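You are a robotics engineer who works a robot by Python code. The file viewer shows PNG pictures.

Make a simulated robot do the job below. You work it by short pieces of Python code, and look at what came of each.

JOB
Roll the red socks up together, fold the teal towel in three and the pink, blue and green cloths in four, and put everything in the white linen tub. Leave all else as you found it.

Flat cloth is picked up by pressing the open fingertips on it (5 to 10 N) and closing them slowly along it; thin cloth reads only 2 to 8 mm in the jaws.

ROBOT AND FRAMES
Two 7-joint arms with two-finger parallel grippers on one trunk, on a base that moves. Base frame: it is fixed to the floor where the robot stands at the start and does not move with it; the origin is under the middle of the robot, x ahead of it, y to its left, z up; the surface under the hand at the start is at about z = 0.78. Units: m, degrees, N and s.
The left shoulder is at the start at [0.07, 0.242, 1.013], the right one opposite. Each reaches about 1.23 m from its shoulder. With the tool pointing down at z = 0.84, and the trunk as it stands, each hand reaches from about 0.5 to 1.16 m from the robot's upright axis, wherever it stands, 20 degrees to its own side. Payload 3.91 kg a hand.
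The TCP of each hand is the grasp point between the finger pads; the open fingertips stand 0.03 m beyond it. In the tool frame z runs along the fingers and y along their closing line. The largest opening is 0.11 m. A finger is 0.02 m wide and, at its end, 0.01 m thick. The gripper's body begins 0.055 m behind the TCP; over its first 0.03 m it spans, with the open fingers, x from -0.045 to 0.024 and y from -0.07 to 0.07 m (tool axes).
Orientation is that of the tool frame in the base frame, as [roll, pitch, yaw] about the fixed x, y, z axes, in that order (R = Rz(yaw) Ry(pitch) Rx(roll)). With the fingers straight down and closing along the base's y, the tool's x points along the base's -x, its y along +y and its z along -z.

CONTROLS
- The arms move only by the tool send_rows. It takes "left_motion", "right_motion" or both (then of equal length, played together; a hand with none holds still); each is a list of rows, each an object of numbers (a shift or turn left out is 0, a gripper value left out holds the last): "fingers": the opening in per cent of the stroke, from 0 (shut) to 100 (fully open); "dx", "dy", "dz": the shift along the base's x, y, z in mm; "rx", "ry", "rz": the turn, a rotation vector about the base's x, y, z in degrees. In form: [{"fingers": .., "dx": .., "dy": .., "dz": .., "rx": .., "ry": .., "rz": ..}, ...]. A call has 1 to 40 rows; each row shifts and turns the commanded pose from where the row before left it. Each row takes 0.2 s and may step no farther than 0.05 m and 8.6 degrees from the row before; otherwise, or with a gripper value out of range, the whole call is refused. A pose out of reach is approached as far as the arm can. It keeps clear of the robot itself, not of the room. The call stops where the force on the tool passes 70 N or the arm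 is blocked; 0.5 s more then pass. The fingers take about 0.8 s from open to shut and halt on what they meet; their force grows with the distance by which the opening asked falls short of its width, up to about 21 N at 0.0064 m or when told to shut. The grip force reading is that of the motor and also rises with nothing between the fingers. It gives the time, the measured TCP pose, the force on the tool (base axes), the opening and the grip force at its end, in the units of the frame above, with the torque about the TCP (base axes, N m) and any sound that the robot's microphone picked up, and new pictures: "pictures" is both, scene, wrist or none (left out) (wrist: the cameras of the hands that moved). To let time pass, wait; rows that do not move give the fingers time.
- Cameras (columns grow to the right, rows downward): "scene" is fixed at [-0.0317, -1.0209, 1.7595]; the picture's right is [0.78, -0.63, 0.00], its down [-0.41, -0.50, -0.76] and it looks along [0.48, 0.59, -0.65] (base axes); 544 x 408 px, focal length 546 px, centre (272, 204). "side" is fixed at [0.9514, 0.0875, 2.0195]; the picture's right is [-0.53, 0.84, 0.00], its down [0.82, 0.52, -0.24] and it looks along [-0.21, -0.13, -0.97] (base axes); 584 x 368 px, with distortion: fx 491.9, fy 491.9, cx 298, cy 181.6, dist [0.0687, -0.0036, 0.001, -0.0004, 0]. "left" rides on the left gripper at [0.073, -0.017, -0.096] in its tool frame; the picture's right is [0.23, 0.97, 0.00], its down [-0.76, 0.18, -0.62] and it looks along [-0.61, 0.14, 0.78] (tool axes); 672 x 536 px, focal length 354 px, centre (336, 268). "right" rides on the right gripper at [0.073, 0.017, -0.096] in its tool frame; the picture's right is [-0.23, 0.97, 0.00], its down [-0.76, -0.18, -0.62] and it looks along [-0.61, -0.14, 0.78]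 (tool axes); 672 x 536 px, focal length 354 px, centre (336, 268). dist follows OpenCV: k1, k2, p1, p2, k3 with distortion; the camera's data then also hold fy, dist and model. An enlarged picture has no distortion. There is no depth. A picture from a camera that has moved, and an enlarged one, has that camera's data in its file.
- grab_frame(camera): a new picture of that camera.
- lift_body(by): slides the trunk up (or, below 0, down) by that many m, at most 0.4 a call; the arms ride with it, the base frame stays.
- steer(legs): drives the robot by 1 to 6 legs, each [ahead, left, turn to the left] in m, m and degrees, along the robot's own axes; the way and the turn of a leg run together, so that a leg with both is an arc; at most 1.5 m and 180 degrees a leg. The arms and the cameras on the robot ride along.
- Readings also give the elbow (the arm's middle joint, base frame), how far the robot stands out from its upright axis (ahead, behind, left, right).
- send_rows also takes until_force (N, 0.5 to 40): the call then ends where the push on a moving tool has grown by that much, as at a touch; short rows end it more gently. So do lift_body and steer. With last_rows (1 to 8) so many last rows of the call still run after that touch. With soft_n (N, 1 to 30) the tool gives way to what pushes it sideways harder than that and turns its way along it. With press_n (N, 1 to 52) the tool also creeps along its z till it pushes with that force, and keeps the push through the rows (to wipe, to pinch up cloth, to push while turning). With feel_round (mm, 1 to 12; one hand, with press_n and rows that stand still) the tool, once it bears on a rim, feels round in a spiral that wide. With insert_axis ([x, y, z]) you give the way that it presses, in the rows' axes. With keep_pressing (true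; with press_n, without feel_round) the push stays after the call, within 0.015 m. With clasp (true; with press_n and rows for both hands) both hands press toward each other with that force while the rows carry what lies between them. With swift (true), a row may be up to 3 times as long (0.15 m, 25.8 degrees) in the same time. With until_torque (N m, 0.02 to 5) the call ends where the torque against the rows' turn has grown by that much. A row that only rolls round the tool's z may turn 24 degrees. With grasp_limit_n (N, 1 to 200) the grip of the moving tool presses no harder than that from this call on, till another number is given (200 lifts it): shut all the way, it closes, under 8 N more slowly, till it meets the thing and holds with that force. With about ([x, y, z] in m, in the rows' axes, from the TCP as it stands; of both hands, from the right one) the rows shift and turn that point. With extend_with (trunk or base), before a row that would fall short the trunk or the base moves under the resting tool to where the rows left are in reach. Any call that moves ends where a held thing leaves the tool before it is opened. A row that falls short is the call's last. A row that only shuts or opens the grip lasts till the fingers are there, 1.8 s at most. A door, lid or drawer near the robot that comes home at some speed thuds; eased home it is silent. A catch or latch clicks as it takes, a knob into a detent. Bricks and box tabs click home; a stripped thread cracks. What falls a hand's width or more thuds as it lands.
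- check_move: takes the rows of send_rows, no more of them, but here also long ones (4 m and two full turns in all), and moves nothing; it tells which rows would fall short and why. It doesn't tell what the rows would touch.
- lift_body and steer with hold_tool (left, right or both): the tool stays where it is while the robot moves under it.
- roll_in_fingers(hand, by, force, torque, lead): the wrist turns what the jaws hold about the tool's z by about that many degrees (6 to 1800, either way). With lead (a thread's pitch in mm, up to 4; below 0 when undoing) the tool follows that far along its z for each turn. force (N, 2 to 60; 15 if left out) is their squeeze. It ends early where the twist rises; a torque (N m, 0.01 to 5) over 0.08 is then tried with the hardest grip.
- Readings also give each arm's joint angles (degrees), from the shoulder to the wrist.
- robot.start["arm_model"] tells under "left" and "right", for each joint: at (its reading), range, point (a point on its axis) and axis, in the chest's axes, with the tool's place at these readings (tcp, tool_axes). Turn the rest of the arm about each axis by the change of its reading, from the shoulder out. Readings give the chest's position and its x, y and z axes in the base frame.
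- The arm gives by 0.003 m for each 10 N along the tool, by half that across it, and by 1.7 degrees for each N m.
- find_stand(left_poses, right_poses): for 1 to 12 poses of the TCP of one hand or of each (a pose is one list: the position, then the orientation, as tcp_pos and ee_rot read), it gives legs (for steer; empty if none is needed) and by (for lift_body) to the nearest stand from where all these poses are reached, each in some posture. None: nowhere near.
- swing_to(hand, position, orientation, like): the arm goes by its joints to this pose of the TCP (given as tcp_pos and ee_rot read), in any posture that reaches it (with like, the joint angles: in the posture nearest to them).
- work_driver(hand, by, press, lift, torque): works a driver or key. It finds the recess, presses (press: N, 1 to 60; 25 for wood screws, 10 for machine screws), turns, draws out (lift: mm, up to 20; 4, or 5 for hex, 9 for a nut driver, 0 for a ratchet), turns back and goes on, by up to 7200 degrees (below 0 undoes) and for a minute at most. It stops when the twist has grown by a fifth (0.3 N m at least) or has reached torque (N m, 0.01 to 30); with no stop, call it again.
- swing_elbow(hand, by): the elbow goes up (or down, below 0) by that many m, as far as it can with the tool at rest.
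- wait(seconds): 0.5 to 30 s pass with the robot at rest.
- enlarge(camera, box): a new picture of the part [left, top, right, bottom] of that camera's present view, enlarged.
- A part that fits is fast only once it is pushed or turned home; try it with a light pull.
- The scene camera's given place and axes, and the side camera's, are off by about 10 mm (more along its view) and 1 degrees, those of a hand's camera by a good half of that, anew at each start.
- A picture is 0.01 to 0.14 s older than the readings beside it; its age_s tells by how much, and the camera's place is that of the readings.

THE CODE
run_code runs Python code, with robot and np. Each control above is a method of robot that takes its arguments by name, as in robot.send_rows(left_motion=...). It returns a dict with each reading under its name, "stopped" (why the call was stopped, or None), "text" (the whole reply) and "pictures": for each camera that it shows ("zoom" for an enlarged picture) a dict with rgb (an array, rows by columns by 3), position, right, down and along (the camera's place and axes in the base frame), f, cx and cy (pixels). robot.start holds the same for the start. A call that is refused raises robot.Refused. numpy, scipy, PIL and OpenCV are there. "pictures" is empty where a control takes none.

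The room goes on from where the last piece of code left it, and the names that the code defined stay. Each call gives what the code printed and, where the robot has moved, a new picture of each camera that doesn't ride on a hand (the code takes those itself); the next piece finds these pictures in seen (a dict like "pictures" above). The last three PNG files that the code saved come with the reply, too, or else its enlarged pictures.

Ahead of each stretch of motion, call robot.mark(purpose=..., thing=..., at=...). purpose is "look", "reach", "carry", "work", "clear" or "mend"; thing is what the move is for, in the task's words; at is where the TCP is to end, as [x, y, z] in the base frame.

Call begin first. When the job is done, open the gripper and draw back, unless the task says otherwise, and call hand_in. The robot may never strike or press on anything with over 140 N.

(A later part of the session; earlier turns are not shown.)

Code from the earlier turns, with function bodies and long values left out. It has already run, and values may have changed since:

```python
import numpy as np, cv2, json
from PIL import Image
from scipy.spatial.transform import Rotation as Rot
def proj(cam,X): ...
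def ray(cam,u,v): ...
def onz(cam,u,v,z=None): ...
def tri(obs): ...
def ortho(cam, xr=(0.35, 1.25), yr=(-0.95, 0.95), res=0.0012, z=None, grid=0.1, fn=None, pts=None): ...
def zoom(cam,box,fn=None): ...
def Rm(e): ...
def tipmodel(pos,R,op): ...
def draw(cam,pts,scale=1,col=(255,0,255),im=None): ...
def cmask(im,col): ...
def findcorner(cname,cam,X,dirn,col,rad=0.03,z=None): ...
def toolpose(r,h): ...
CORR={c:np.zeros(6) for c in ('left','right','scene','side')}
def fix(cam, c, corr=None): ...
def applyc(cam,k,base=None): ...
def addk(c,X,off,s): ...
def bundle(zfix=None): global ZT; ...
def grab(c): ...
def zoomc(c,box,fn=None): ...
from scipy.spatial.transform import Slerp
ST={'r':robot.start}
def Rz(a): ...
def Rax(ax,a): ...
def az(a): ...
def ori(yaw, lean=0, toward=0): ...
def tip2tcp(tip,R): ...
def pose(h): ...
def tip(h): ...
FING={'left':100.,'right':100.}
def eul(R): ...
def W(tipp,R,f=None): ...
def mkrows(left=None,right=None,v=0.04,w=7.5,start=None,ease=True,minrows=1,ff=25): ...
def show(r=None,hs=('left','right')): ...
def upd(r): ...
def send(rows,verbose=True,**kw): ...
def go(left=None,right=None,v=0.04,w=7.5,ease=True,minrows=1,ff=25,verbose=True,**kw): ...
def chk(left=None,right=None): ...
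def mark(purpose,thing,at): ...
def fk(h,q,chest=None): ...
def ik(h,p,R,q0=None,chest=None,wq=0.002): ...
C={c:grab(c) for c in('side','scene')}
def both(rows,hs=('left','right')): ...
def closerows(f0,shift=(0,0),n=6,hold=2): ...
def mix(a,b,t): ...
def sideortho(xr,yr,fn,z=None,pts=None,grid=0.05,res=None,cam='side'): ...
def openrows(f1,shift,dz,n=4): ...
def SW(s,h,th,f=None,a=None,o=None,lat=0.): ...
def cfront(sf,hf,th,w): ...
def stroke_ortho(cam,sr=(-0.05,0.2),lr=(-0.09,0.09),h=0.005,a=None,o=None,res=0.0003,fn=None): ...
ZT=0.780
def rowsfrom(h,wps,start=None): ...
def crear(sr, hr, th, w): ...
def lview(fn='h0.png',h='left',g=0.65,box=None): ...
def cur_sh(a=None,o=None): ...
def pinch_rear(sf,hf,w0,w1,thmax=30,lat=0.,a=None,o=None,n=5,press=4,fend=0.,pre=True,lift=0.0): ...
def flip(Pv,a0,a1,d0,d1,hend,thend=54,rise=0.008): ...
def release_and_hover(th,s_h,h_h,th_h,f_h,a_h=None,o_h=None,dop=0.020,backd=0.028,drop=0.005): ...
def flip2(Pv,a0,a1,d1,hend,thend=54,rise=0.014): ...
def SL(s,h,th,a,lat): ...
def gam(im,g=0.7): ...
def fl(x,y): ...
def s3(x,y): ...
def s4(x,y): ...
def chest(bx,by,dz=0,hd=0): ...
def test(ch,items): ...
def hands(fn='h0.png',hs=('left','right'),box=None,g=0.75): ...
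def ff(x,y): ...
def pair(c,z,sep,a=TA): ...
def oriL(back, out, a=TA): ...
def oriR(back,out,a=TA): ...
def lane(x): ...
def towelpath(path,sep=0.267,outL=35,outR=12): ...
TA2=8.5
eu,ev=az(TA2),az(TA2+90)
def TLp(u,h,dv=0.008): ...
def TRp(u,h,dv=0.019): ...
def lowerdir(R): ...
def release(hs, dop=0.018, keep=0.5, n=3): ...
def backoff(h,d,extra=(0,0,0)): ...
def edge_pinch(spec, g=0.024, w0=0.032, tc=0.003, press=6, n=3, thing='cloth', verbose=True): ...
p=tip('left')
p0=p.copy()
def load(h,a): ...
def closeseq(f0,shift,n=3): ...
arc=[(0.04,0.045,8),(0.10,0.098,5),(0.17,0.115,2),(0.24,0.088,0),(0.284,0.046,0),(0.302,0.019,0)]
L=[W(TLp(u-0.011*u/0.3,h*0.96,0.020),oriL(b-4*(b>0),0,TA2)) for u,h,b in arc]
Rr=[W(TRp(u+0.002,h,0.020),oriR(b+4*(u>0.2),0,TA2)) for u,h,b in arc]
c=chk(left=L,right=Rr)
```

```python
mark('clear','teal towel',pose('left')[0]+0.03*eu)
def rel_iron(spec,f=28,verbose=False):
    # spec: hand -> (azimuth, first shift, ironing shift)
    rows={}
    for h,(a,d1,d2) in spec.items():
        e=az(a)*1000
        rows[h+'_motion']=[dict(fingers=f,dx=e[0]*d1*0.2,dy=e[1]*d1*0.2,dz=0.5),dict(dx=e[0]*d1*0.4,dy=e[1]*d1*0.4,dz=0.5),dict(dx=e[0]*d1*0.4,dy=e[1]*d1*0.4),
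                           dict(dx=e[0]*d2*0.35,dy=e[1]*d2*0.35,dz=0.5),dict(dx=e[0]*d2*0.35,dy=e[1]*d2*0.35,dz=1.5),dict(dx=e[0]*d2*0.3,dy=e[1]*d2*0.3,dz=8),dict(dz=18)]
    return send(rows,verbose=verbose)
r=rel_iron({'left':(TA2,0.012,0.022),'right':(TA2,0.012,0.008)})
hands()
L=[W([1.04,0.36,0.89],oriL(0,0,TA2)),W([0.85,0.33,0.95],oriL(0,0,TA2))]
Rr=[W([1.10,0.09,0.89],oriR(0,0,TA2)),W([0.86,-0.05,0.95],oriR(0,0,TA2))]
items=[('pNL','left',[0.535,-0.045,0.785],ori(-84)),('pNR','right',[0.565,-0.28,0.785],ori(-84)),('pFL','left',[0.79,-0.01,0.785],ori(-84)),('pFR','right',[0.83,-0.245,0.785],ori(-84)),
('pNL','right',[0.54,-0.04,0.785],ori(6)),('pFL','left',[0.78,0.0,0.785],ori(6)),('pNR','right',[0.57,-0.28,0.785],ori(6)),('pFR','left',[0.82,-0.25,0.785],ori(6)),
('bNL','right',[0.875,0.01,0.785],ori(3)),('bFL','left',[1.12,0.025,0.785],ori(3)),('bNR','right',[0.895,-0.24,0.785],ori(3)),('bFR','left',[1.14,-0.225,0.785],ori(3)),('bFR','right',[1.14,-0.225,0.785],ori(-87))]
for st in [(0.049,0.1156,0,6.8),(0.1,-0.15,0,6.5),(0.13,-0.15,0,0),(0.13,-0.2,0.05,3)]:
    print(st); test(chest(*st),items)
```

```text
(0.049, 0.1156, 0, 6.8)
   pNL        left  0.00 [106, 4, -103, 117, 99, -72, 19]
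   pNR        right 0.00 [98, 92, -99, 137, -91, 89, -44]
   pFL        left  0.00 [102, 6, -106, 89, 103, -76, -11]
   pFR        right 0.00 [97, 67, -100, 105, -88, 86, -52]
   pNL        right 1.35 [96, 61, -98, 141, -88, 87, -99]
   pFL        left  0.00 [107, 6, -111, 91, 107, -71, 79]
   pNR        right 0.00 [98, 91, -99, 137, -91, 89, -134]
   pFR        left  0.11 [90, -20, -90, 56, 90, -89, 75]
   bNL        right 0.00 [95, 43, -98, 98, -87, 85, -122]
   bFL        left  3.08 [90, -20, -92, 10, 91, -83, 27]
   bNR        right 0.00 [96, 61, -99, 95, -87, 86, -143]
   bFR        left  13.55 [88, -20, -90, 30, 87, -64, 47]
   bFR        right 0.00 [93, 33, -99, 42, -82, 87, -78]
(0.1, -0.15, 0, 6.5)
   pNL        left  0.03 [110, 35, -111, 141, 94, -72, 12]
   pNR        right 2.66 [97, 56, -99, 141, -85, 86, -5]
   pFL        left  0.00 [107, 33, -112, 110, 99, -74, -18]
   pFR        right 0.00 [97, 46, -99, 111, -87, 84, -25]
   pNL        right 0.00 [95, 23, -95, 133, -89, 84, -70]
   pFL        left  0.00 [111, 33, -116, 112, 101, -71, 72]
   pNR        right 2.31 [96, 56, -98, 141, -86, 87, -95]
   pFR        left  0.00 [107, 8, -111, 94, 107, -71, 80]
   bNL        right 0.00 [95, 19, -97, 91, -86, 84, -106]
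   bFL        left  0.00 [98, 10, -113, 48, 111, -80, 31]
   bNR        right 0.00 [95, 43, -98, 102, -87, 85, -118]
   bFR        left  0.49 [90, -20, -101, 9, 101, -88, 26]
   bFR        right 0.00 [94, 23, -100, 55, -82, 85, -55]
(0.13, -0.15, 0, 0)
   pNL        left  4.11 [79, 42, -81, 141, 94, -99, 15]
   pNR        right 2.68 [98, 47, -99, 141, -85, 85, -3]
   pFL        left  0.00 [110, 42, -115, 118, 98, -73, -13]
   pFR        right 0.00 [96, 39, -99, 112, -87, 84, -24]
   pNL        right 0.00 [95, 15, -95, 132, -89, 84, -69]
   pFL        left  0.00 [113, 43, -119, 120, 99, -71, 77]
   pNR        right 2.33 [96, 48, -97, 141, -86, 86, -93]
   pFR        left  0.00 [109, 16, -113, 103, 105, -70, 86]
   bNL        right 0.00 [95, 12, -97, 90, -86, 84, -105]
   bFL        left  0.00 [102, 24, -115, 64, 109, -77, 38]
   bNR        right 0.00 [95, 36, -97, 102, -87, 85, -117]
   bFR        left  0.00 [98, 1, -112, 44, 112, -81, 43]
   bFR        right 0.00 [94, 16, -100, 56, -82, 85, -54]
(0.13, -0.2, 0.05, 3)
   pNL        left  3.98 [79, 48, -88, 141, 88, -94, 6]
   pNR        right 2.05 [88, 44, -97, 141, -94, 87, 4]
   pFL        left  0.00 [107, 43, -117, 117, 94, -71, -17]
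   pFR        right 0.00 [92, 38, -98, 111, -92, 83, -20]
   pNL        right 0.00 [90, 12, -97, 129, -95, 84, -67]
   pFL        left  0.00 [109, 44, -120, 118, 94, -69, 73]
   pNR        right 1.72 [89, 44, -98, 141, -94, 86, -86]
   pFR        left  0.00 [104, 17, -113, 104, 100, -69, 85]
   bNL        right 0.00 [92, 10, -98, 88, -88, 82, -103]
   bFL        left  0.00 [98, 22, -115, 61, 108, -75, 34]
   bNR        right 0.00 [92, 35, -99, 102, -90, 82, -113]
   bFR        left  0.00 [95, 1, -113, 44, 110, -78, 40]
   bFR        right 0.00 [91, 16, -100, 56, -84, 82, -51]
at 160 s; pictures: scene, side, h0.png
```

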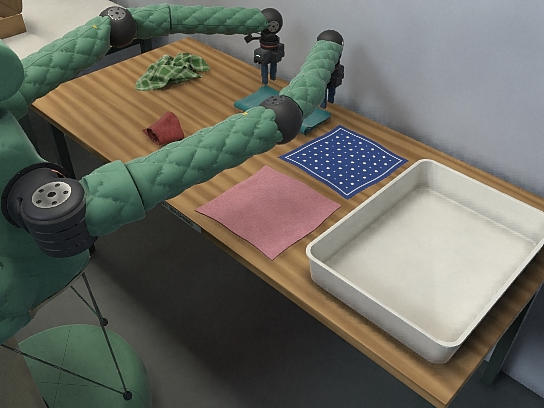

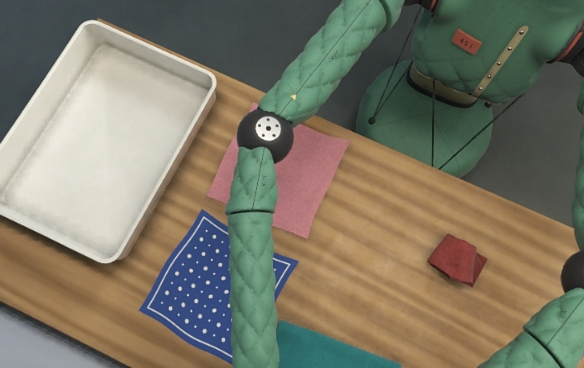

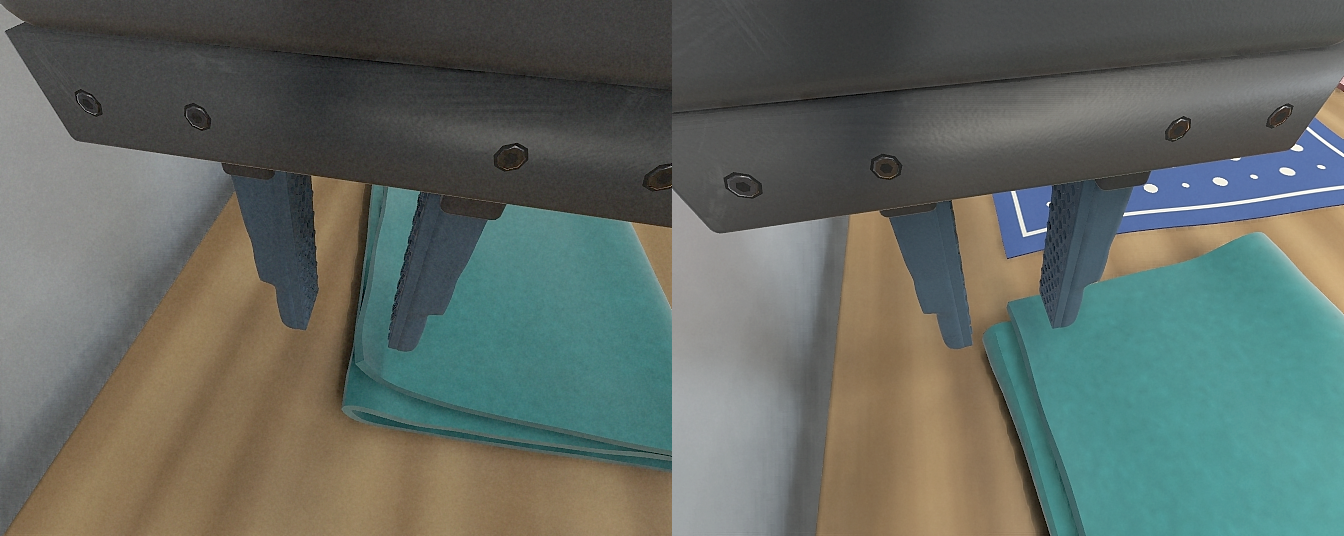

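```python
C['scene']=grab('scene')
def corner(cname,X,d,col,h=0.004,rad=0.03):
    raw=robot.grab_frame(camera=cname)['pictures'][cname]; cam=applyc(raw,CORR[cname])
    uv,zz=proj(cam,np.array([X[0],X[1],ZT+h])); H,Wd=cam['rgb'].shape[:2]
    k=12 if cname in('scene','side') else 5
    w,hh=Wd/k,H/k; m=np.clip(uv,[w,hh],[Wd-w,H-hh])
    zc=applyc(zoom(cname,[m[0]-w,m[1]-hh,m[0]+w,m[1]+hh]),CORR[cname],raw)
    mk=cv2.morphologyEx(cmask(zc['rgb'],col).astype(np.uint8),cv2.MORPH_OPEN,np.ones((3,3),np.uint8))
    vs,us=np.nonzero(mk)
    if len(us)==0: return None
    dd=zc['along']+((us+.5-zc['cx'])/zc['f'])[:,None]*zc['right']+((vs+.5-zc['cy'])/zc['f'])[:,None]*zc['down']
    t=(ZT+h-zc['position'][2])/dd[:,2]; Q=zc['position']+t[:,None]*dd
    ok=np.linalg.norm(Q[:,:2]-np.array(X[:2]),axis=1)<rad
    if not ok.any(): return None
    i=np.argmax(np.where(ok,Q[:,:2]@np.array(d),-9)); return np.round(Q[i],4)
PK={}
for n,X,d in (('NL',(0.518,-0.027),(-1,1)),('NR',(0.556,-0.298),(-1,-1)),('FL',(0.798,0.013),(1,1)),('FR',(0.842,-0.264),(1,-1))):
    print(n,corner('scene',X,d,'pink'),corner('side',X,d,'pink'))
PK={'NL':np.array([0.518,-0.027,ZT]),'NR':np.array([0.558,-0.300,ZT]),'FL':np.array([0.798,0.013,ZT]),'FR':np.array([0.842,-0.264,ZT])}
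PA=8.0; pu,pv=az(PA),az(PA+90)
gl=PK['NL']-0.022*pv+0.012*pu; gr=PK['NR']+0.022*pv+0.012*pu
L=[W([1.04,0.35,0.87],oriL(0,0,PA)),W([0.78,0.16,0.90],oriL(0,0,PA),32),W(gl+[0.02,0.015,0.07],oriL(3,0,PA),33),W(gl+[0,0,0.03],oriL(3,0,PA),33)]
Rr=[W([1.09,0.09,0.87],oriR(0,0,PA)),W([0.83,-0.11,0.90],oriR(0,0,PA),32),W(gr+[0.02,0.015,0.07],oriR(3,0,PA),33),W(gr+[0,0,0.03],oriR(3,0,PA),33)]
c=chk(left=L,right=Rr)
if 'every row' in c['text']:
    mark('reach','pink cloth',L[-1][0])
    r=go(left=L,right=Rr,v=0.042,w=7)
    hands(); z=zoomc('scene',[210,60,360,170],'z.png')
    a=ortho(C['left'],xr=(0.47,0.62),yr=(-0.12,0.03),res=0.0003,z=ZT+0.005,grid=0.01); b=ortho(C['right'],xr=(0.50,0.65),yr=(-0.35,-0.20),res=0.0003,z=ZT+0.005,grid=0.01)
    Image.fromarray(np.hstack([a,b])).save('a.png')
```

```text
NL [ 0.519  -0.0262  0.784 ] [ 0.5175 -0.0282  0.784 ]
NR [ 0.5604 -0.3039  0.784 ] [ 0.5626 -0.3032  0.784 ]
FL [0.7974 0.0123 0.784 ] [0.7968 0.0125 0.784 ]
FR [ 0.8408 -0.263   0.784 ] [ 0.8415 -0.263   0.784 ]
check 17 every row is in reach
rows 20 wall 4s
t 165.3 stopped None
  left tip [0.5328, -0.0476, 0.8094] rot [177.3, 0.1, 98.2] F [0.2, 0.1, 0.3] op 0.037 g 0.2 q [120.4, 0.4, -110.3, 119.3, 106.6, -60.3, 20.9]
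  right tip [0.568, -0.2768, 0.8092] rot [176.6, 0.0, 98.0] F [0.3, 0.0, -0.4] op 0.037 g 0.0 q [106.5, 93.2, -102.8, 139.7, -90.7, 90.6, -44.6]
   ["left joints allow a turn about the tool's z of: [190.0, -160.0]", "right joints allow a turn about the tool's z of: [210.0, -120.0]"]
at 165 s; pictures: scene, side, h0.png, z.png, a.png
```

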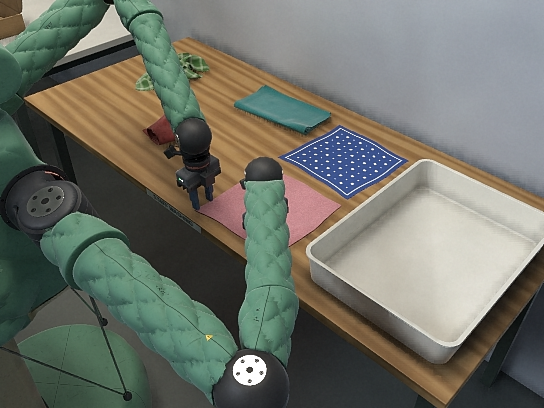

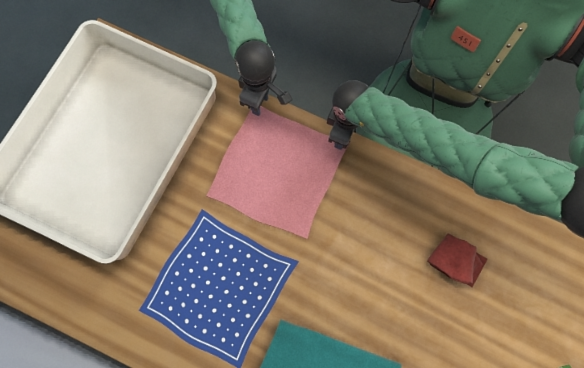

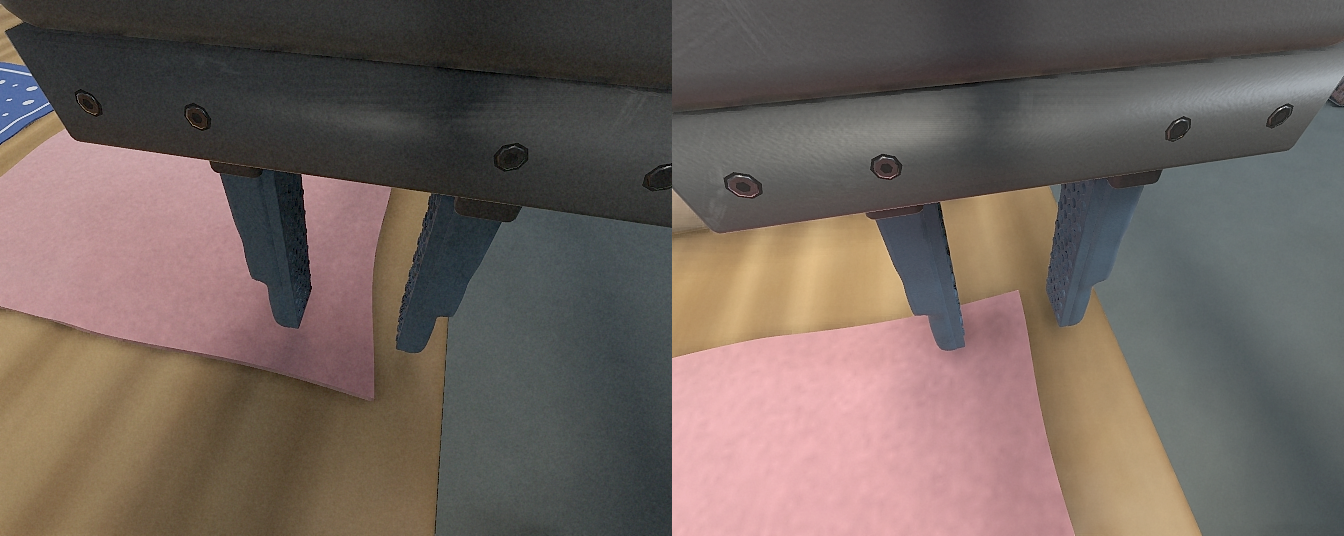

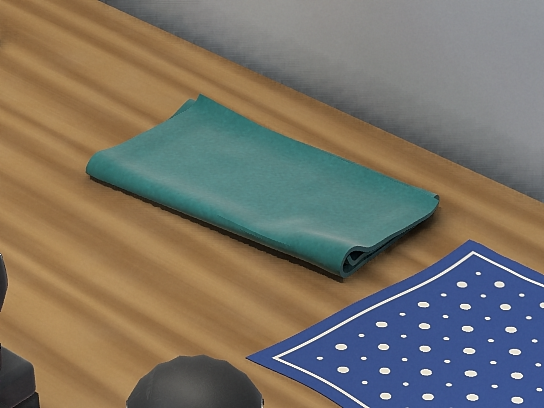

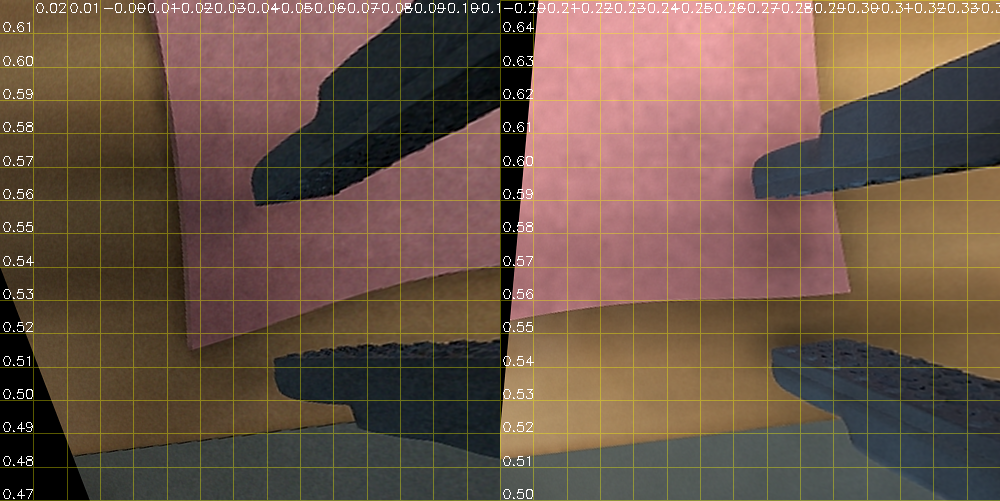

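```python
def press_edge(spec,g=0.029,w0=0.0365,lean=3,tc=0.0035,press=7,thing='cloth',purpose='reach'):
    # spec: hand -> (edge point, inward azimuth, yaw, roll about the closing line)
    kw={}
    for h,(E,a,yaw,roll) in spec.items():
        R=Rax(az(a),roll)@ori(yaw,-lean,a)
        kw[h]=[W(np.array([E[0],E[1],ZT])+(g-w0/2)*az(a)+[0,0,tc+0.002+0.01*abs(np.sin(np.radians(roll)))],R,w0/0.11*100)]
    mark(purpose,thing,kw[list(spec)[0]][-1][0])
    go(**kw,v=0.014,verbose=False)
    r=send(both([dict(dz=0)]*4,tuple(spec)),press_n=press,verbose=False)
    ld={h:load(h,spec[h][1]) for h in spec}
    print('loads',ld,{h:(round(tip(h)[2],4),r[h+'_contact_force']) for h in spec}); return ld
def close_edge(spec,shift=0.008,press=7,n=3):
    return send({h+'_motion':closeseq(FING[h],shift*az(spec[h][1]),n) for h in spec},press_n=press)
spec={'left':((0.522,-0.049),PA+2,PA+2-90,0),'right':((0.561,-0.280),PA-2,PA-2-90,0)}
ld=press_edge(spec,thing='pink cloth')
if min(ld.values())>0.004: r=close_edge(spec)
hands(box=[170,70,500,330])
```

```text
loads {'left': 0.0209, 'right': 0.0083} {'left': (np.float64(0.7824), [-0.6, 0.5, 5.3]), 'right': (np.float64(0.7823), [0.3, -0.9, 5.4])}
rows 7 wall 5s
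t 169.9 stopped None
  left tip [0.5403, -0.0463, 0.7831] rot [176.9, 0.2, 99.8] F [-1.8, -1.4, 7.0] op 0.0063 g 5.5 q [119.3, -0.6, -112.7, 118.7, 104.3, -58.5, 23.1]
  right tip [0.5789, -0.2775, 0.783] rot [177.0, -0.3, 96.4] F [-1.9, 1.4, 6.3] op 0.0048 g 21.0 q [103.7, 92.2, -104.0, 138.1, -93.0, 87.8, -43.4]
   ["left joints allow a turn about the tool's z of: [190.0, -160.0]", "right joints allow a turn about the tool's z of: [210.0, -120.0]"]
at 170 s; pictures: scene, side, h0.png
```

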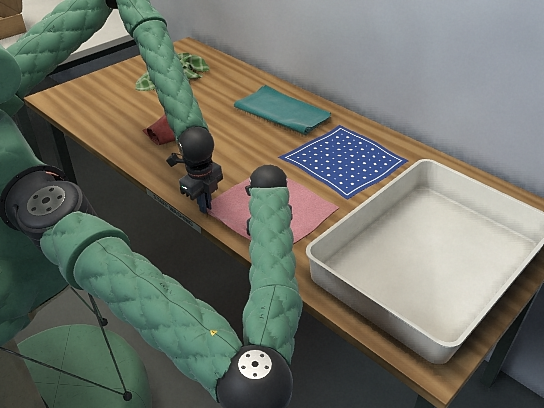

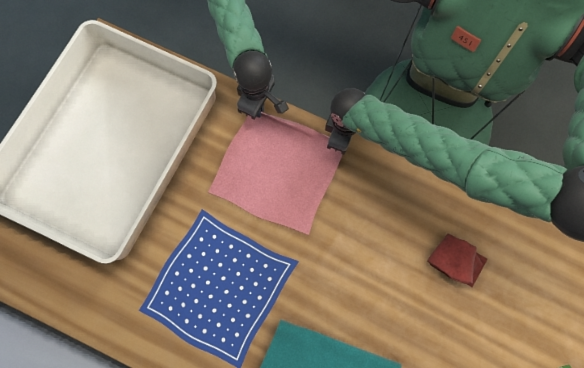

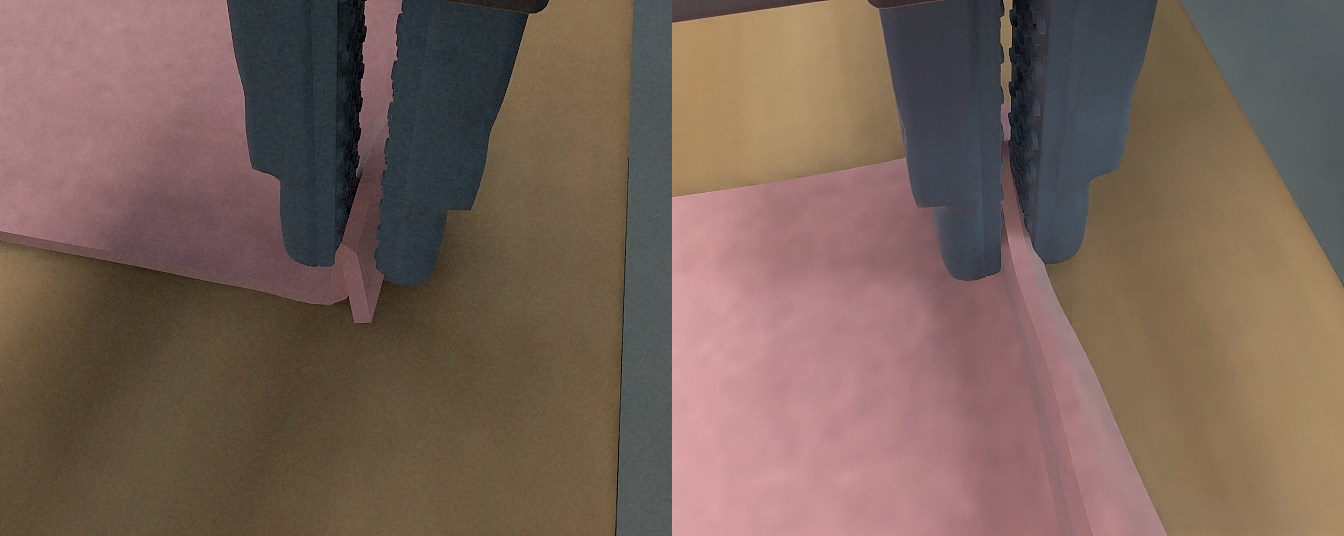

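```python
FLc=corner('side',(0.79,0.012),(1,1),'pink'); FRc=corner('side',(0.832,-0.264),(1,-1),'pink'); print(FLc,FRc)
def foldarc(h,target,R1,hend,Hfrac=0.40):
    p0=tip(h); R0_=pose(h)[1]; p1=np.array([target[0],target[1],ZT+hend]); D=np.linalg.norm((p1-p0)[:2]); H=Hfrac*D
    sl=Slerp([0,1],Rot.from_matrix(np.array([R0_,R1]))); out=[]
    for t,k in ((0.06,0.38),(0.27,0.85),(0.53,1.0),(0.78,0.76),(0.935,0.34),(1,0)):
        q=p0*(1-t)+p1*t; q[2]+=k*(H-0.5*hend); out.append(W(q,sl(t).as_matrix()))
    return out
e=(FLc-FRc); e[2]=0; e/=np.linalg.norm(e); n=np.array([e[1],-e[0],0]); PA2=np.degrees(np.arctan2(n[1],n[0])); print(PA2)
tl=FLc-0.023*e-0.026*n; tr=FRc+0.024*e-0.026*n
print(np.linalg.norm((tl-tr)[:2]),np.linalg.norm(tip('left')-tip('right')))
L=foldarc('left',tl,oriL(0,0,PA2+1),0.012); Rr=foldarc('right',tr,oriR(0,0,PA2-1),0.012)
c=chk(left=L,right=Rr)
if 'every row' in c['text']:
    mark('work','pink cloth',L[-1][0])
    r=go(left=L,right=Rr,v=0.025,w=7)
    hands(); 
    sideortho((0.55,0.95),(-0.35,0.08),'a.png',z=ZT+0.008);
```

```text
[0.7865 0.0108 0.784 ] [ 0.8313 -0.2648  0.784 ]
9.23292441076637
0.23221747796296704 0.23434743405320807
check 7 every row is in reach
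rows 14 wall 11s
t 173.2 stopped None
  left tip [0.7651, -0.0155, 0.7895] rot [179.7, -0.3, 100.2] F [-0.1, -1.0, 1.2] op 0.0063 g 5.5 q [111.3, 3.7, -113.9, 94.0, 110.5, -67.7, -4.8]
  right tip [0.8023, -0.2459, 0.7897] rot [179.9, 0.3, 97.7] F [0.5, 0.7, 0.8] op 0.0044 g 20.9 q [101.6, 69.7, -103.2, 110.4, -87.9, 86.3, -50.6]
   ["left joints allow a turn about the tool's z of: [170.0, -200.0]", "right joints allow a turn about the tool's z of: [220.0, -120.0]"]
at 173 s; pictures: scene, side, h0.png, a.png
```

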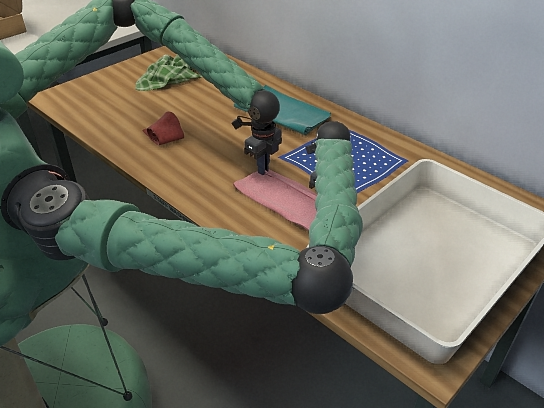

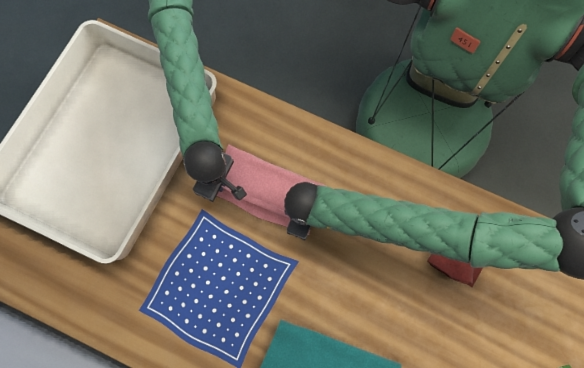

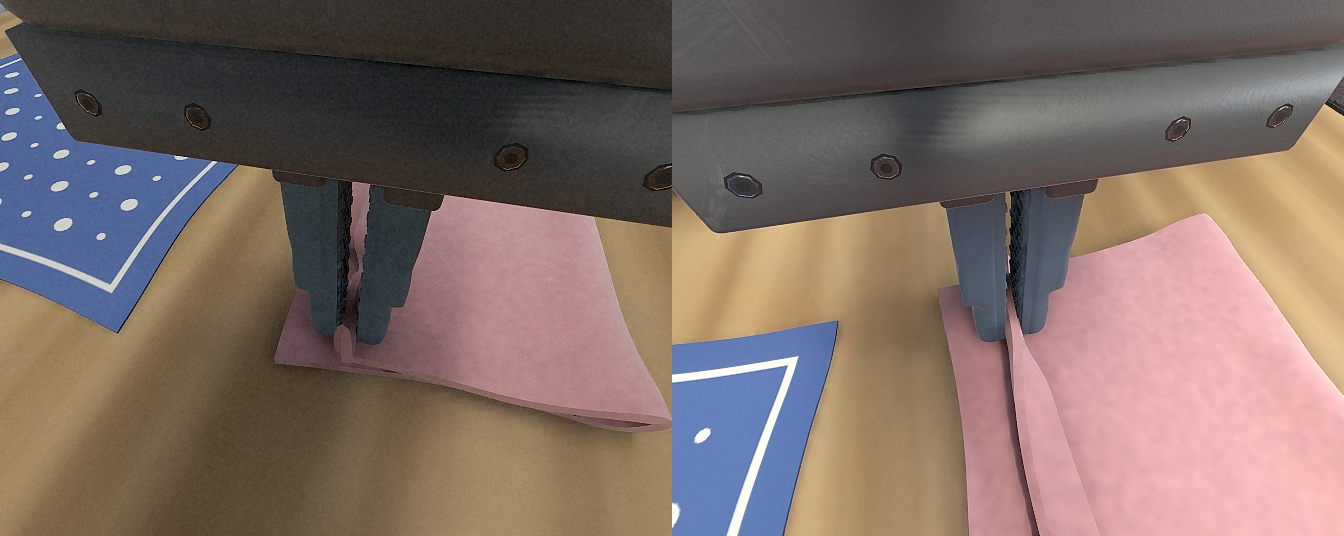

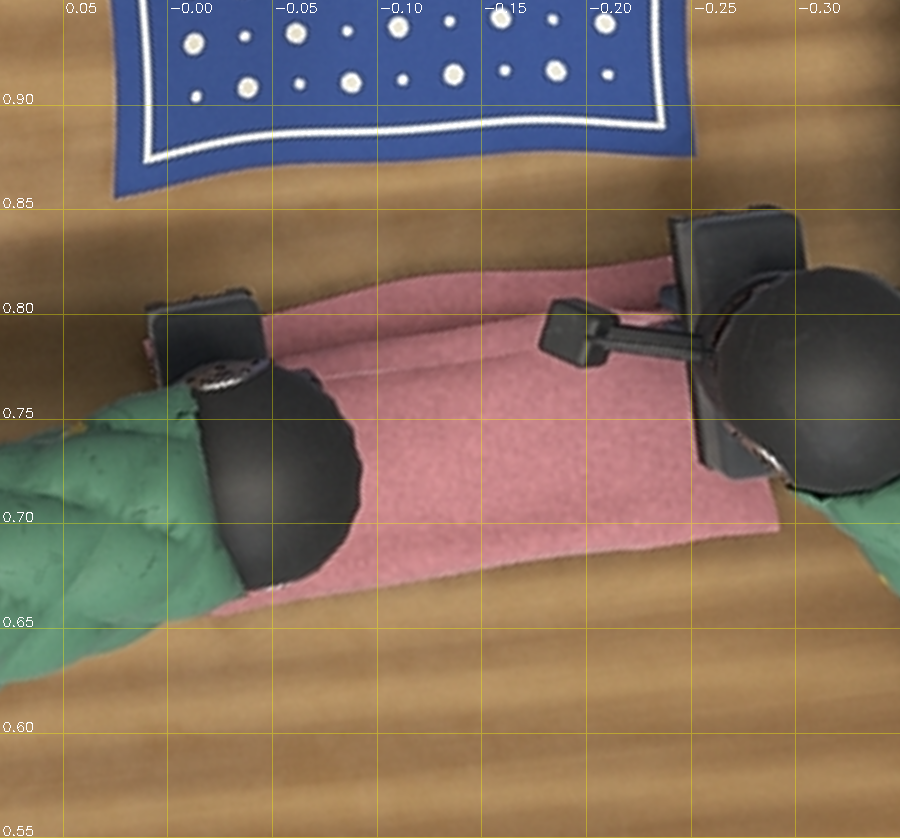

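```python
def rel_iron(spec,f=28,up=2.0,verbose=False):
    rows={}
    for h,(a,d1,d2) in spec.items():
        e=az(a)*1000
        rows[h+'_motion']=[dict(fingers=f,dx=e[0]*d1*0.2,dy=e[1]*d1*0.2,dz=up/2),dict(dx=e[0]*d1*0.4,dy=e[1]*d1*0.4,dz=up/2),dict(dx=e[0]*d1*0.4,dy=e[1]*d1*0.4),
                           dict(dx=e[0]*d2*0.35,dy=e[1]*d2*0.35,dz=0.5),dict(dx=e[0]*d2*0.35,dy=e[1]*d2*0.35,dz=1.0),dict(dx=e[0]*d2*0.3,dy=e[1]*d2*0.3,dz=8),dict(dz=18)]
    return send(rows,verbose=verbose)
mark('clear','pink cloth',pose('left')[0]+0.035*az(PA2)+[0,0,0.03])
rel_iron({'left':(PA2,0.012,0.024),'right':(PA2,0.012,0.024)},up=2.5)
El=np.array([0.722,-0.004,ZT])
L=[W([0.77,-0.008,0.84],ori(-45)),W(El+0.012*az(PA2-90)+[0,0,0.04],ori(PA2,3,PA2+90),36)]
Rr=[W([0.86,-0.26,0.90],oriR(0,0,PA2)),W([0.97,-0.33,1.0],oriR(0,0,PA2))]
c=chk(left=L,right=Rr)
if 'every row' in c['text']:
    mark('reach','pink cloth',L[-1][0])
    r=go(left=L,right=Rr,v=0.03,w=8)
    hands(); 
    sideortho((0.55,0.95),(-0.35,0.08),'a.png',z=ZT+0.008);
    ortho(C['left'],xr=(0.62,0.84),yr=(-0.15,0.07),res=0.0003,z=ZT+0.008,grid=0.02,fn='b.png')
```

```text
check 12 every row is in reach
rows 13 wall 2s
t 179.6 stopped None
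  left tip [0.7244, -0.016, 0.8199] rot [-177.2, 0.0, -170.6] F [0.3, 0.2, 0.0] op 0.0381 g 0.0 q [123.9, 1.1, -122.9, 100.6, 123.5, -54.5, 81.7]
  right tip [0.9699, -0.3297, 0.9999] rot [-179.9, 0.0, 99.3] F [0.2, 0.1, -0.4] op 0.0307 g 0.0 q [110.8, 57.0, -97.9, 76.4, -81.7, 101.6, -73.0]
   ["left joints allow a turn about the tool's z of: [260.0, -110.0]", "right joints allow a turn about the tool's z of: [240.0, -90.0]"]
at 180 s; pictures: scene, side, h0.png, a.png, b.png
```

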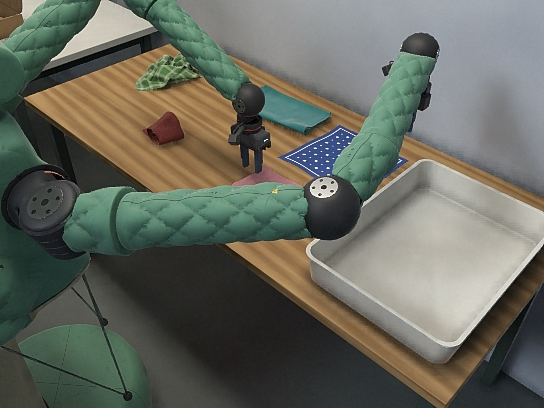

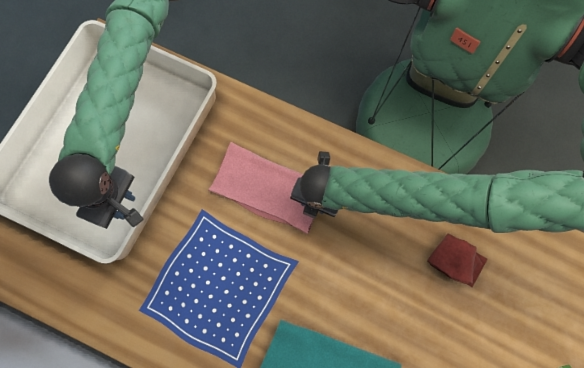

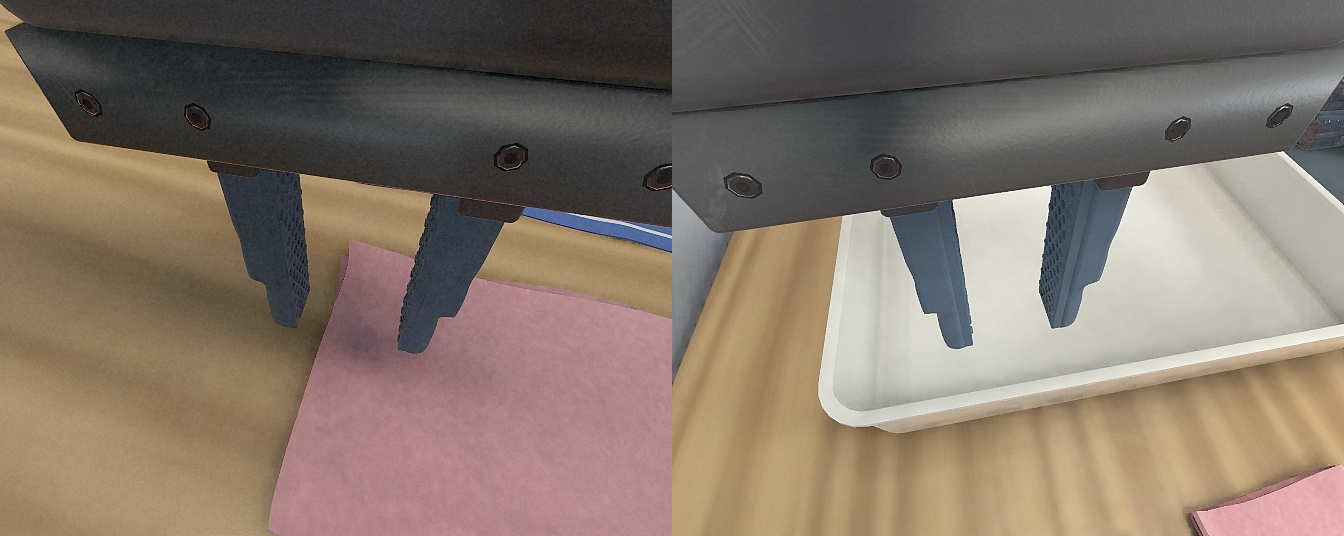

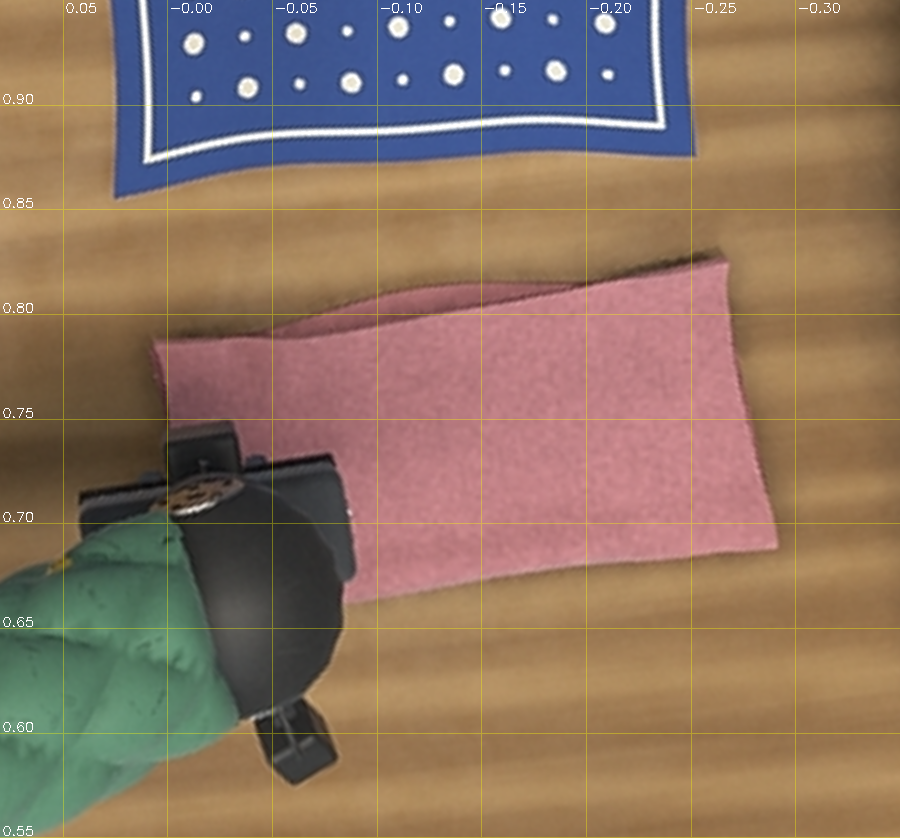

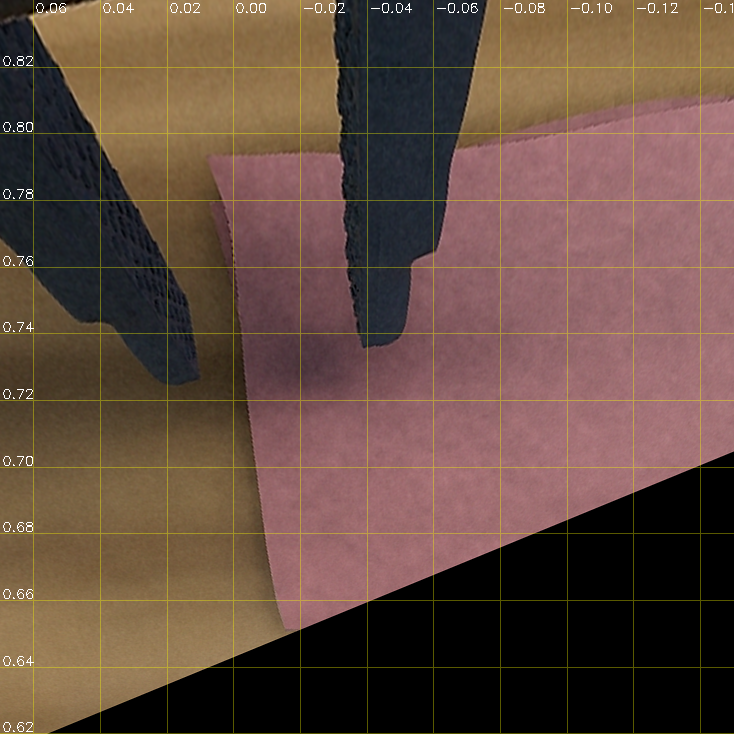

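```python
def close_lean(spec,w0,lean0,lean1,shift=0.008,press=7,n=4):
    rows={}
    for h,(E,a,yaw,roll) in spec.items():
        p,R=pose(h); t0=tip(h); wps=[]
        fs=list(np.linspace(w0/0.11*100,17,n+1)[1:])+[0.]
        for i,f in enumerate(fs):
            k=(i+1)/len(fs); B=Rax(np.cross([0,0,1],az(a)),-(lean1-lean0)*k**1.5)@R
            wps.append(W(t0+shift*k*az(a),B,float(f)))
        rows[h+'_motion']=rowsfrom(h,wps)+[dict(fingers=0.)]*3
    return send(rows,press_n=press)
a=PA2-90
spec={'left':((0.726,-0.004),a,PA2,0)}
ld=press_edge(spec,g=0.033,w0=0.040,lean=4.5,tc=0.0045,thing='pink cloth')
if min(ld.values())>0.003: r=close_lean(spec,0.040,4.5,11,shift=0.011)
lview(box=[130,20,560,360]); sideortho((0.55,0.95),(-0.35,0.08),'a.png',z=ZT+0.008);
```

```text
loads {'left': 0.0291} {'left': (np.float64(0.7844), [-1.1, 1.0, 4.8])}
rows 8 wall 5s
t 183.6 stopped None
  left tip [0.7302, -0.0276, 0.7847] rot [-168.8, 0.1, -170.7] F [0.3, 2.0, 7.2] op 0.0089 g 16.0 q [120.3, 2.9, -123.5, 102.0, 119.5, -45.2, 82.9]
   ["left joints allow a turn about the tool's z of: [260.0, -120.0]"]
at 184 s; pictures: scene, side, h0.png, a.png
```

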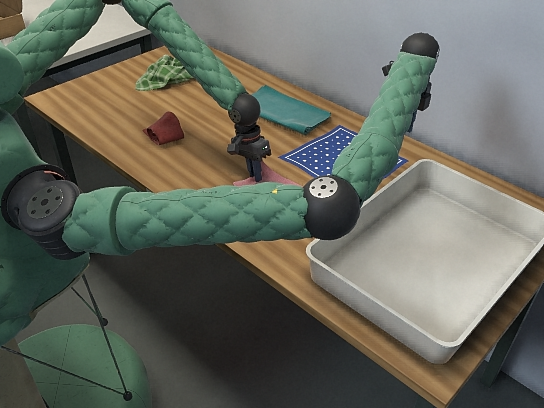

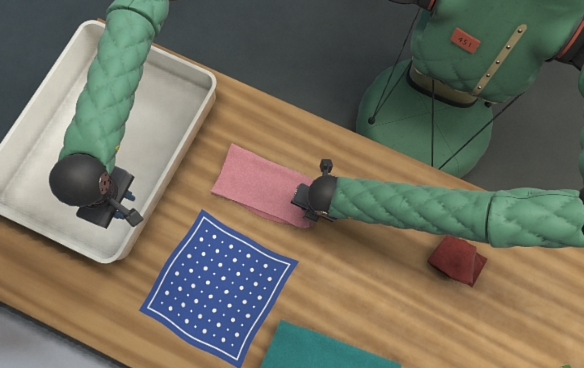

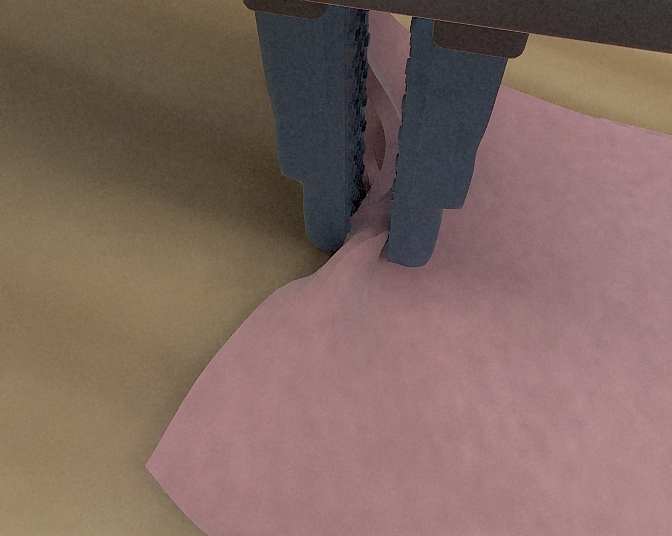

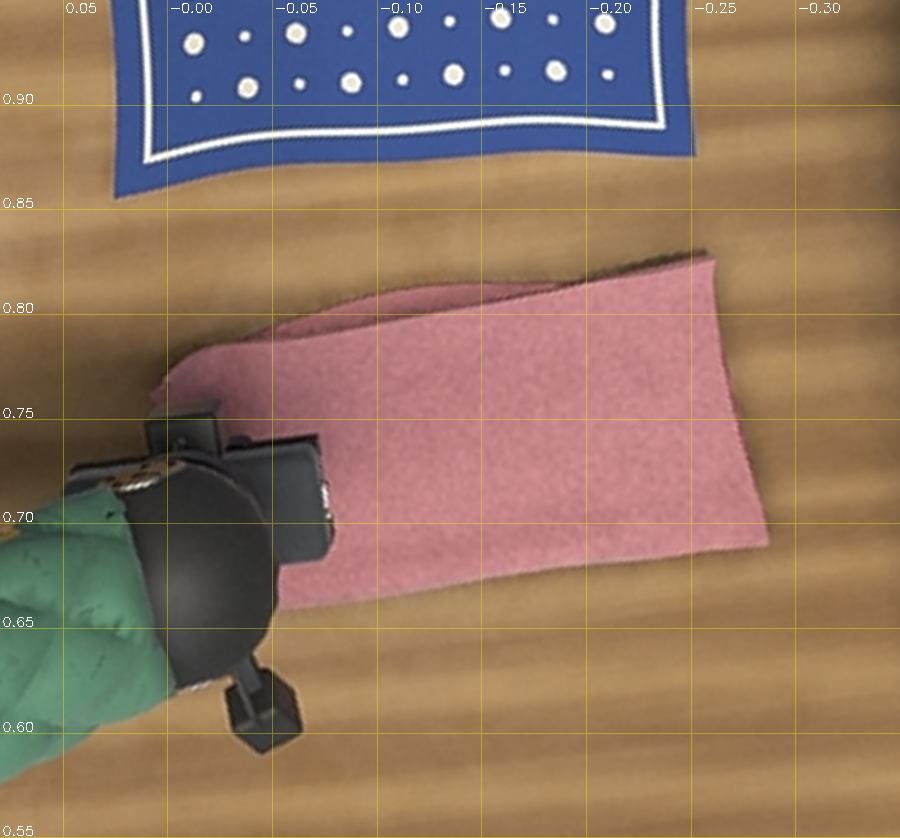

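```python
tgt=np.array([0.763,-0.269,ZT])-0.031*az(a)
L=foldarc('left',tgt,ori(PA2+1,0,a),0.024,Hfrac=0.42)
c=chk(left=L+[W(tgt+0.04*az(a)+[0,0,0.03],ori(PA2+1))])
if 'every row' in c['text']:
    mark('work','pink cloth',L[-1][0])
    r=go(left=L,v=0.025,w=7)
    lview(); z=zoomc('scene',[230,140,350,230],'z.png')
    sideortho((0.6,0.9),(-0.35,-0.05),'a.png',z=ZT+0.012);
```

```text
check 8 every row is in reach
rows 13 wall 9s
t 186.7 stopped None
  left tip [0.7578, -0.2392, 0.8014] rot [-179.8, -0.1, -170.2] F [-0.5, 0.2, 1.3] op 0.0085 g 16.7 q [111.0, -18.8, -112.4, 71.4, 119.4, -70.2, 84.1]
   ["left joints allow a turn about the tool's z of: [260.0, -40.0]"]
at 187 s; pictures: scene, side, h0.png, z.png, a.png
```

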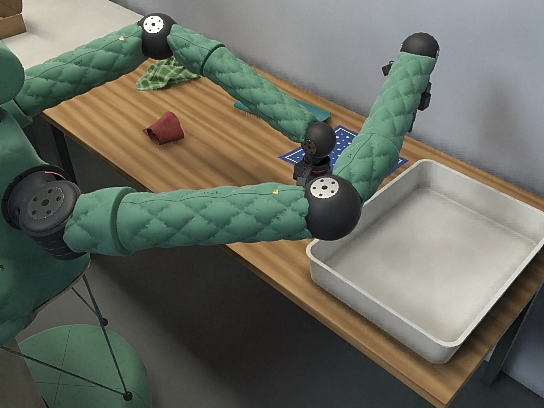

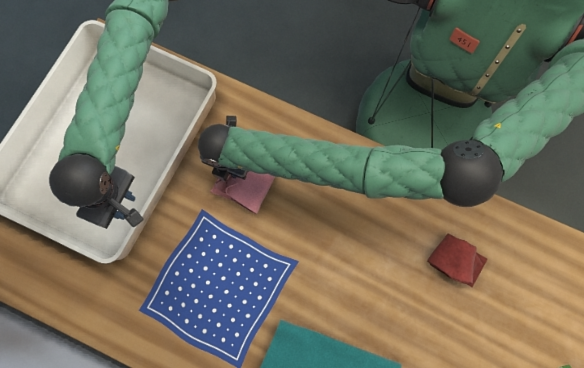

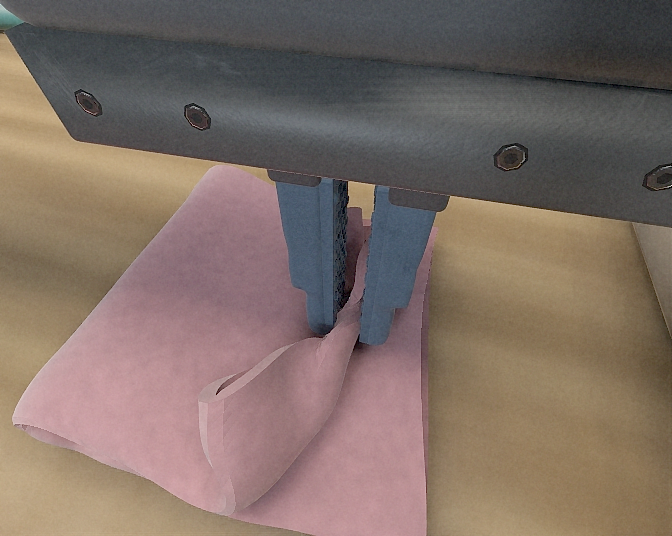

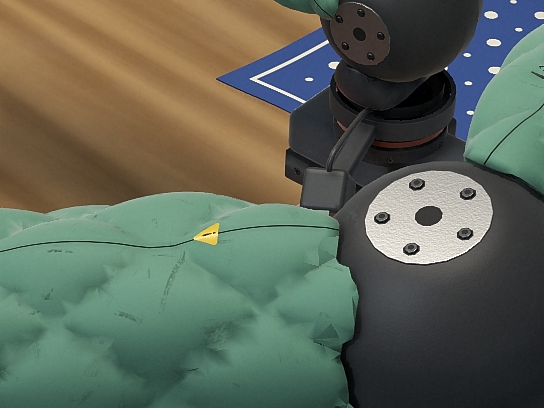

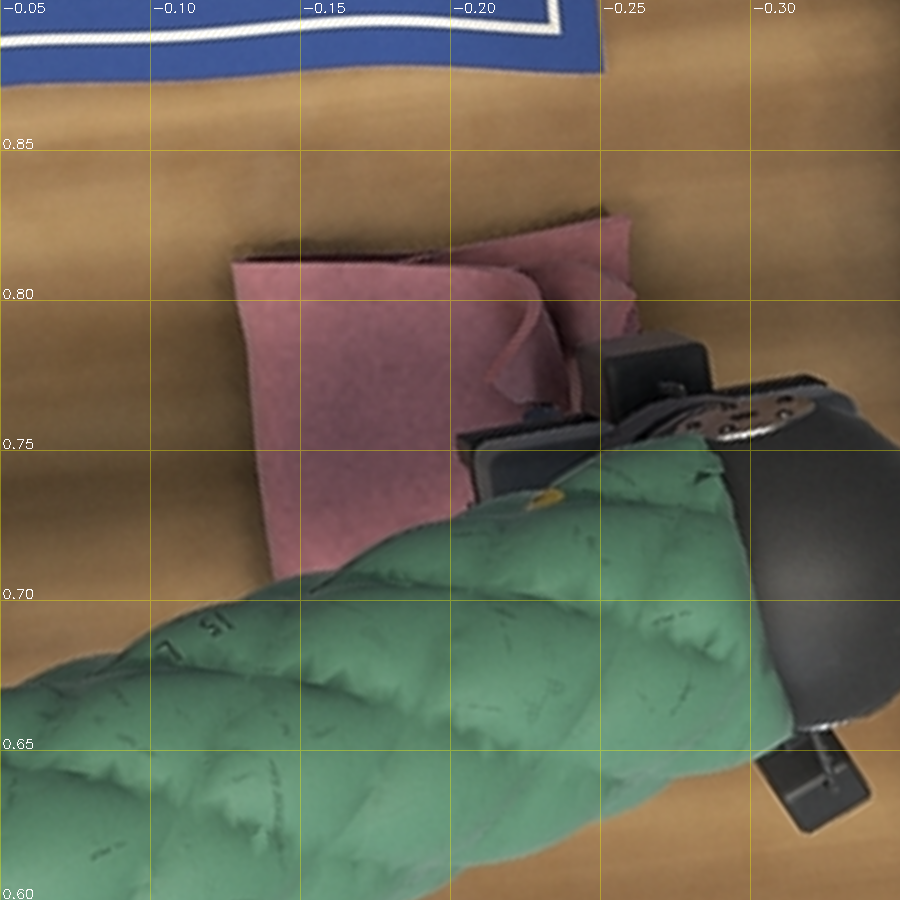

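```python
mark('clear','pink cloth',pose('left')[0]+0.035*az(a)+[0,0,0.03])
rel_iron({'left':(a,0.012,0.024)},f=30,up=1.0)
show(hs=('left',))
lview(); sideortho((0.6,0.9),(-0.35,-0.05),'a.png',z=ZT+0.012);
```

```text
t 188.5 stopped None
  left tip [0.7638, -0.2744, 0.8304] rot [-179.9, -0.1, -170.2] F [-0.1, 0.1, 0.2] op 0.0326 g 0.0 q [106.9, -21.0, -105.0, 64.9, 113.3, -77.8, 84.4]
at 189 s; pictures: scene, side, h0.png, a.png
```

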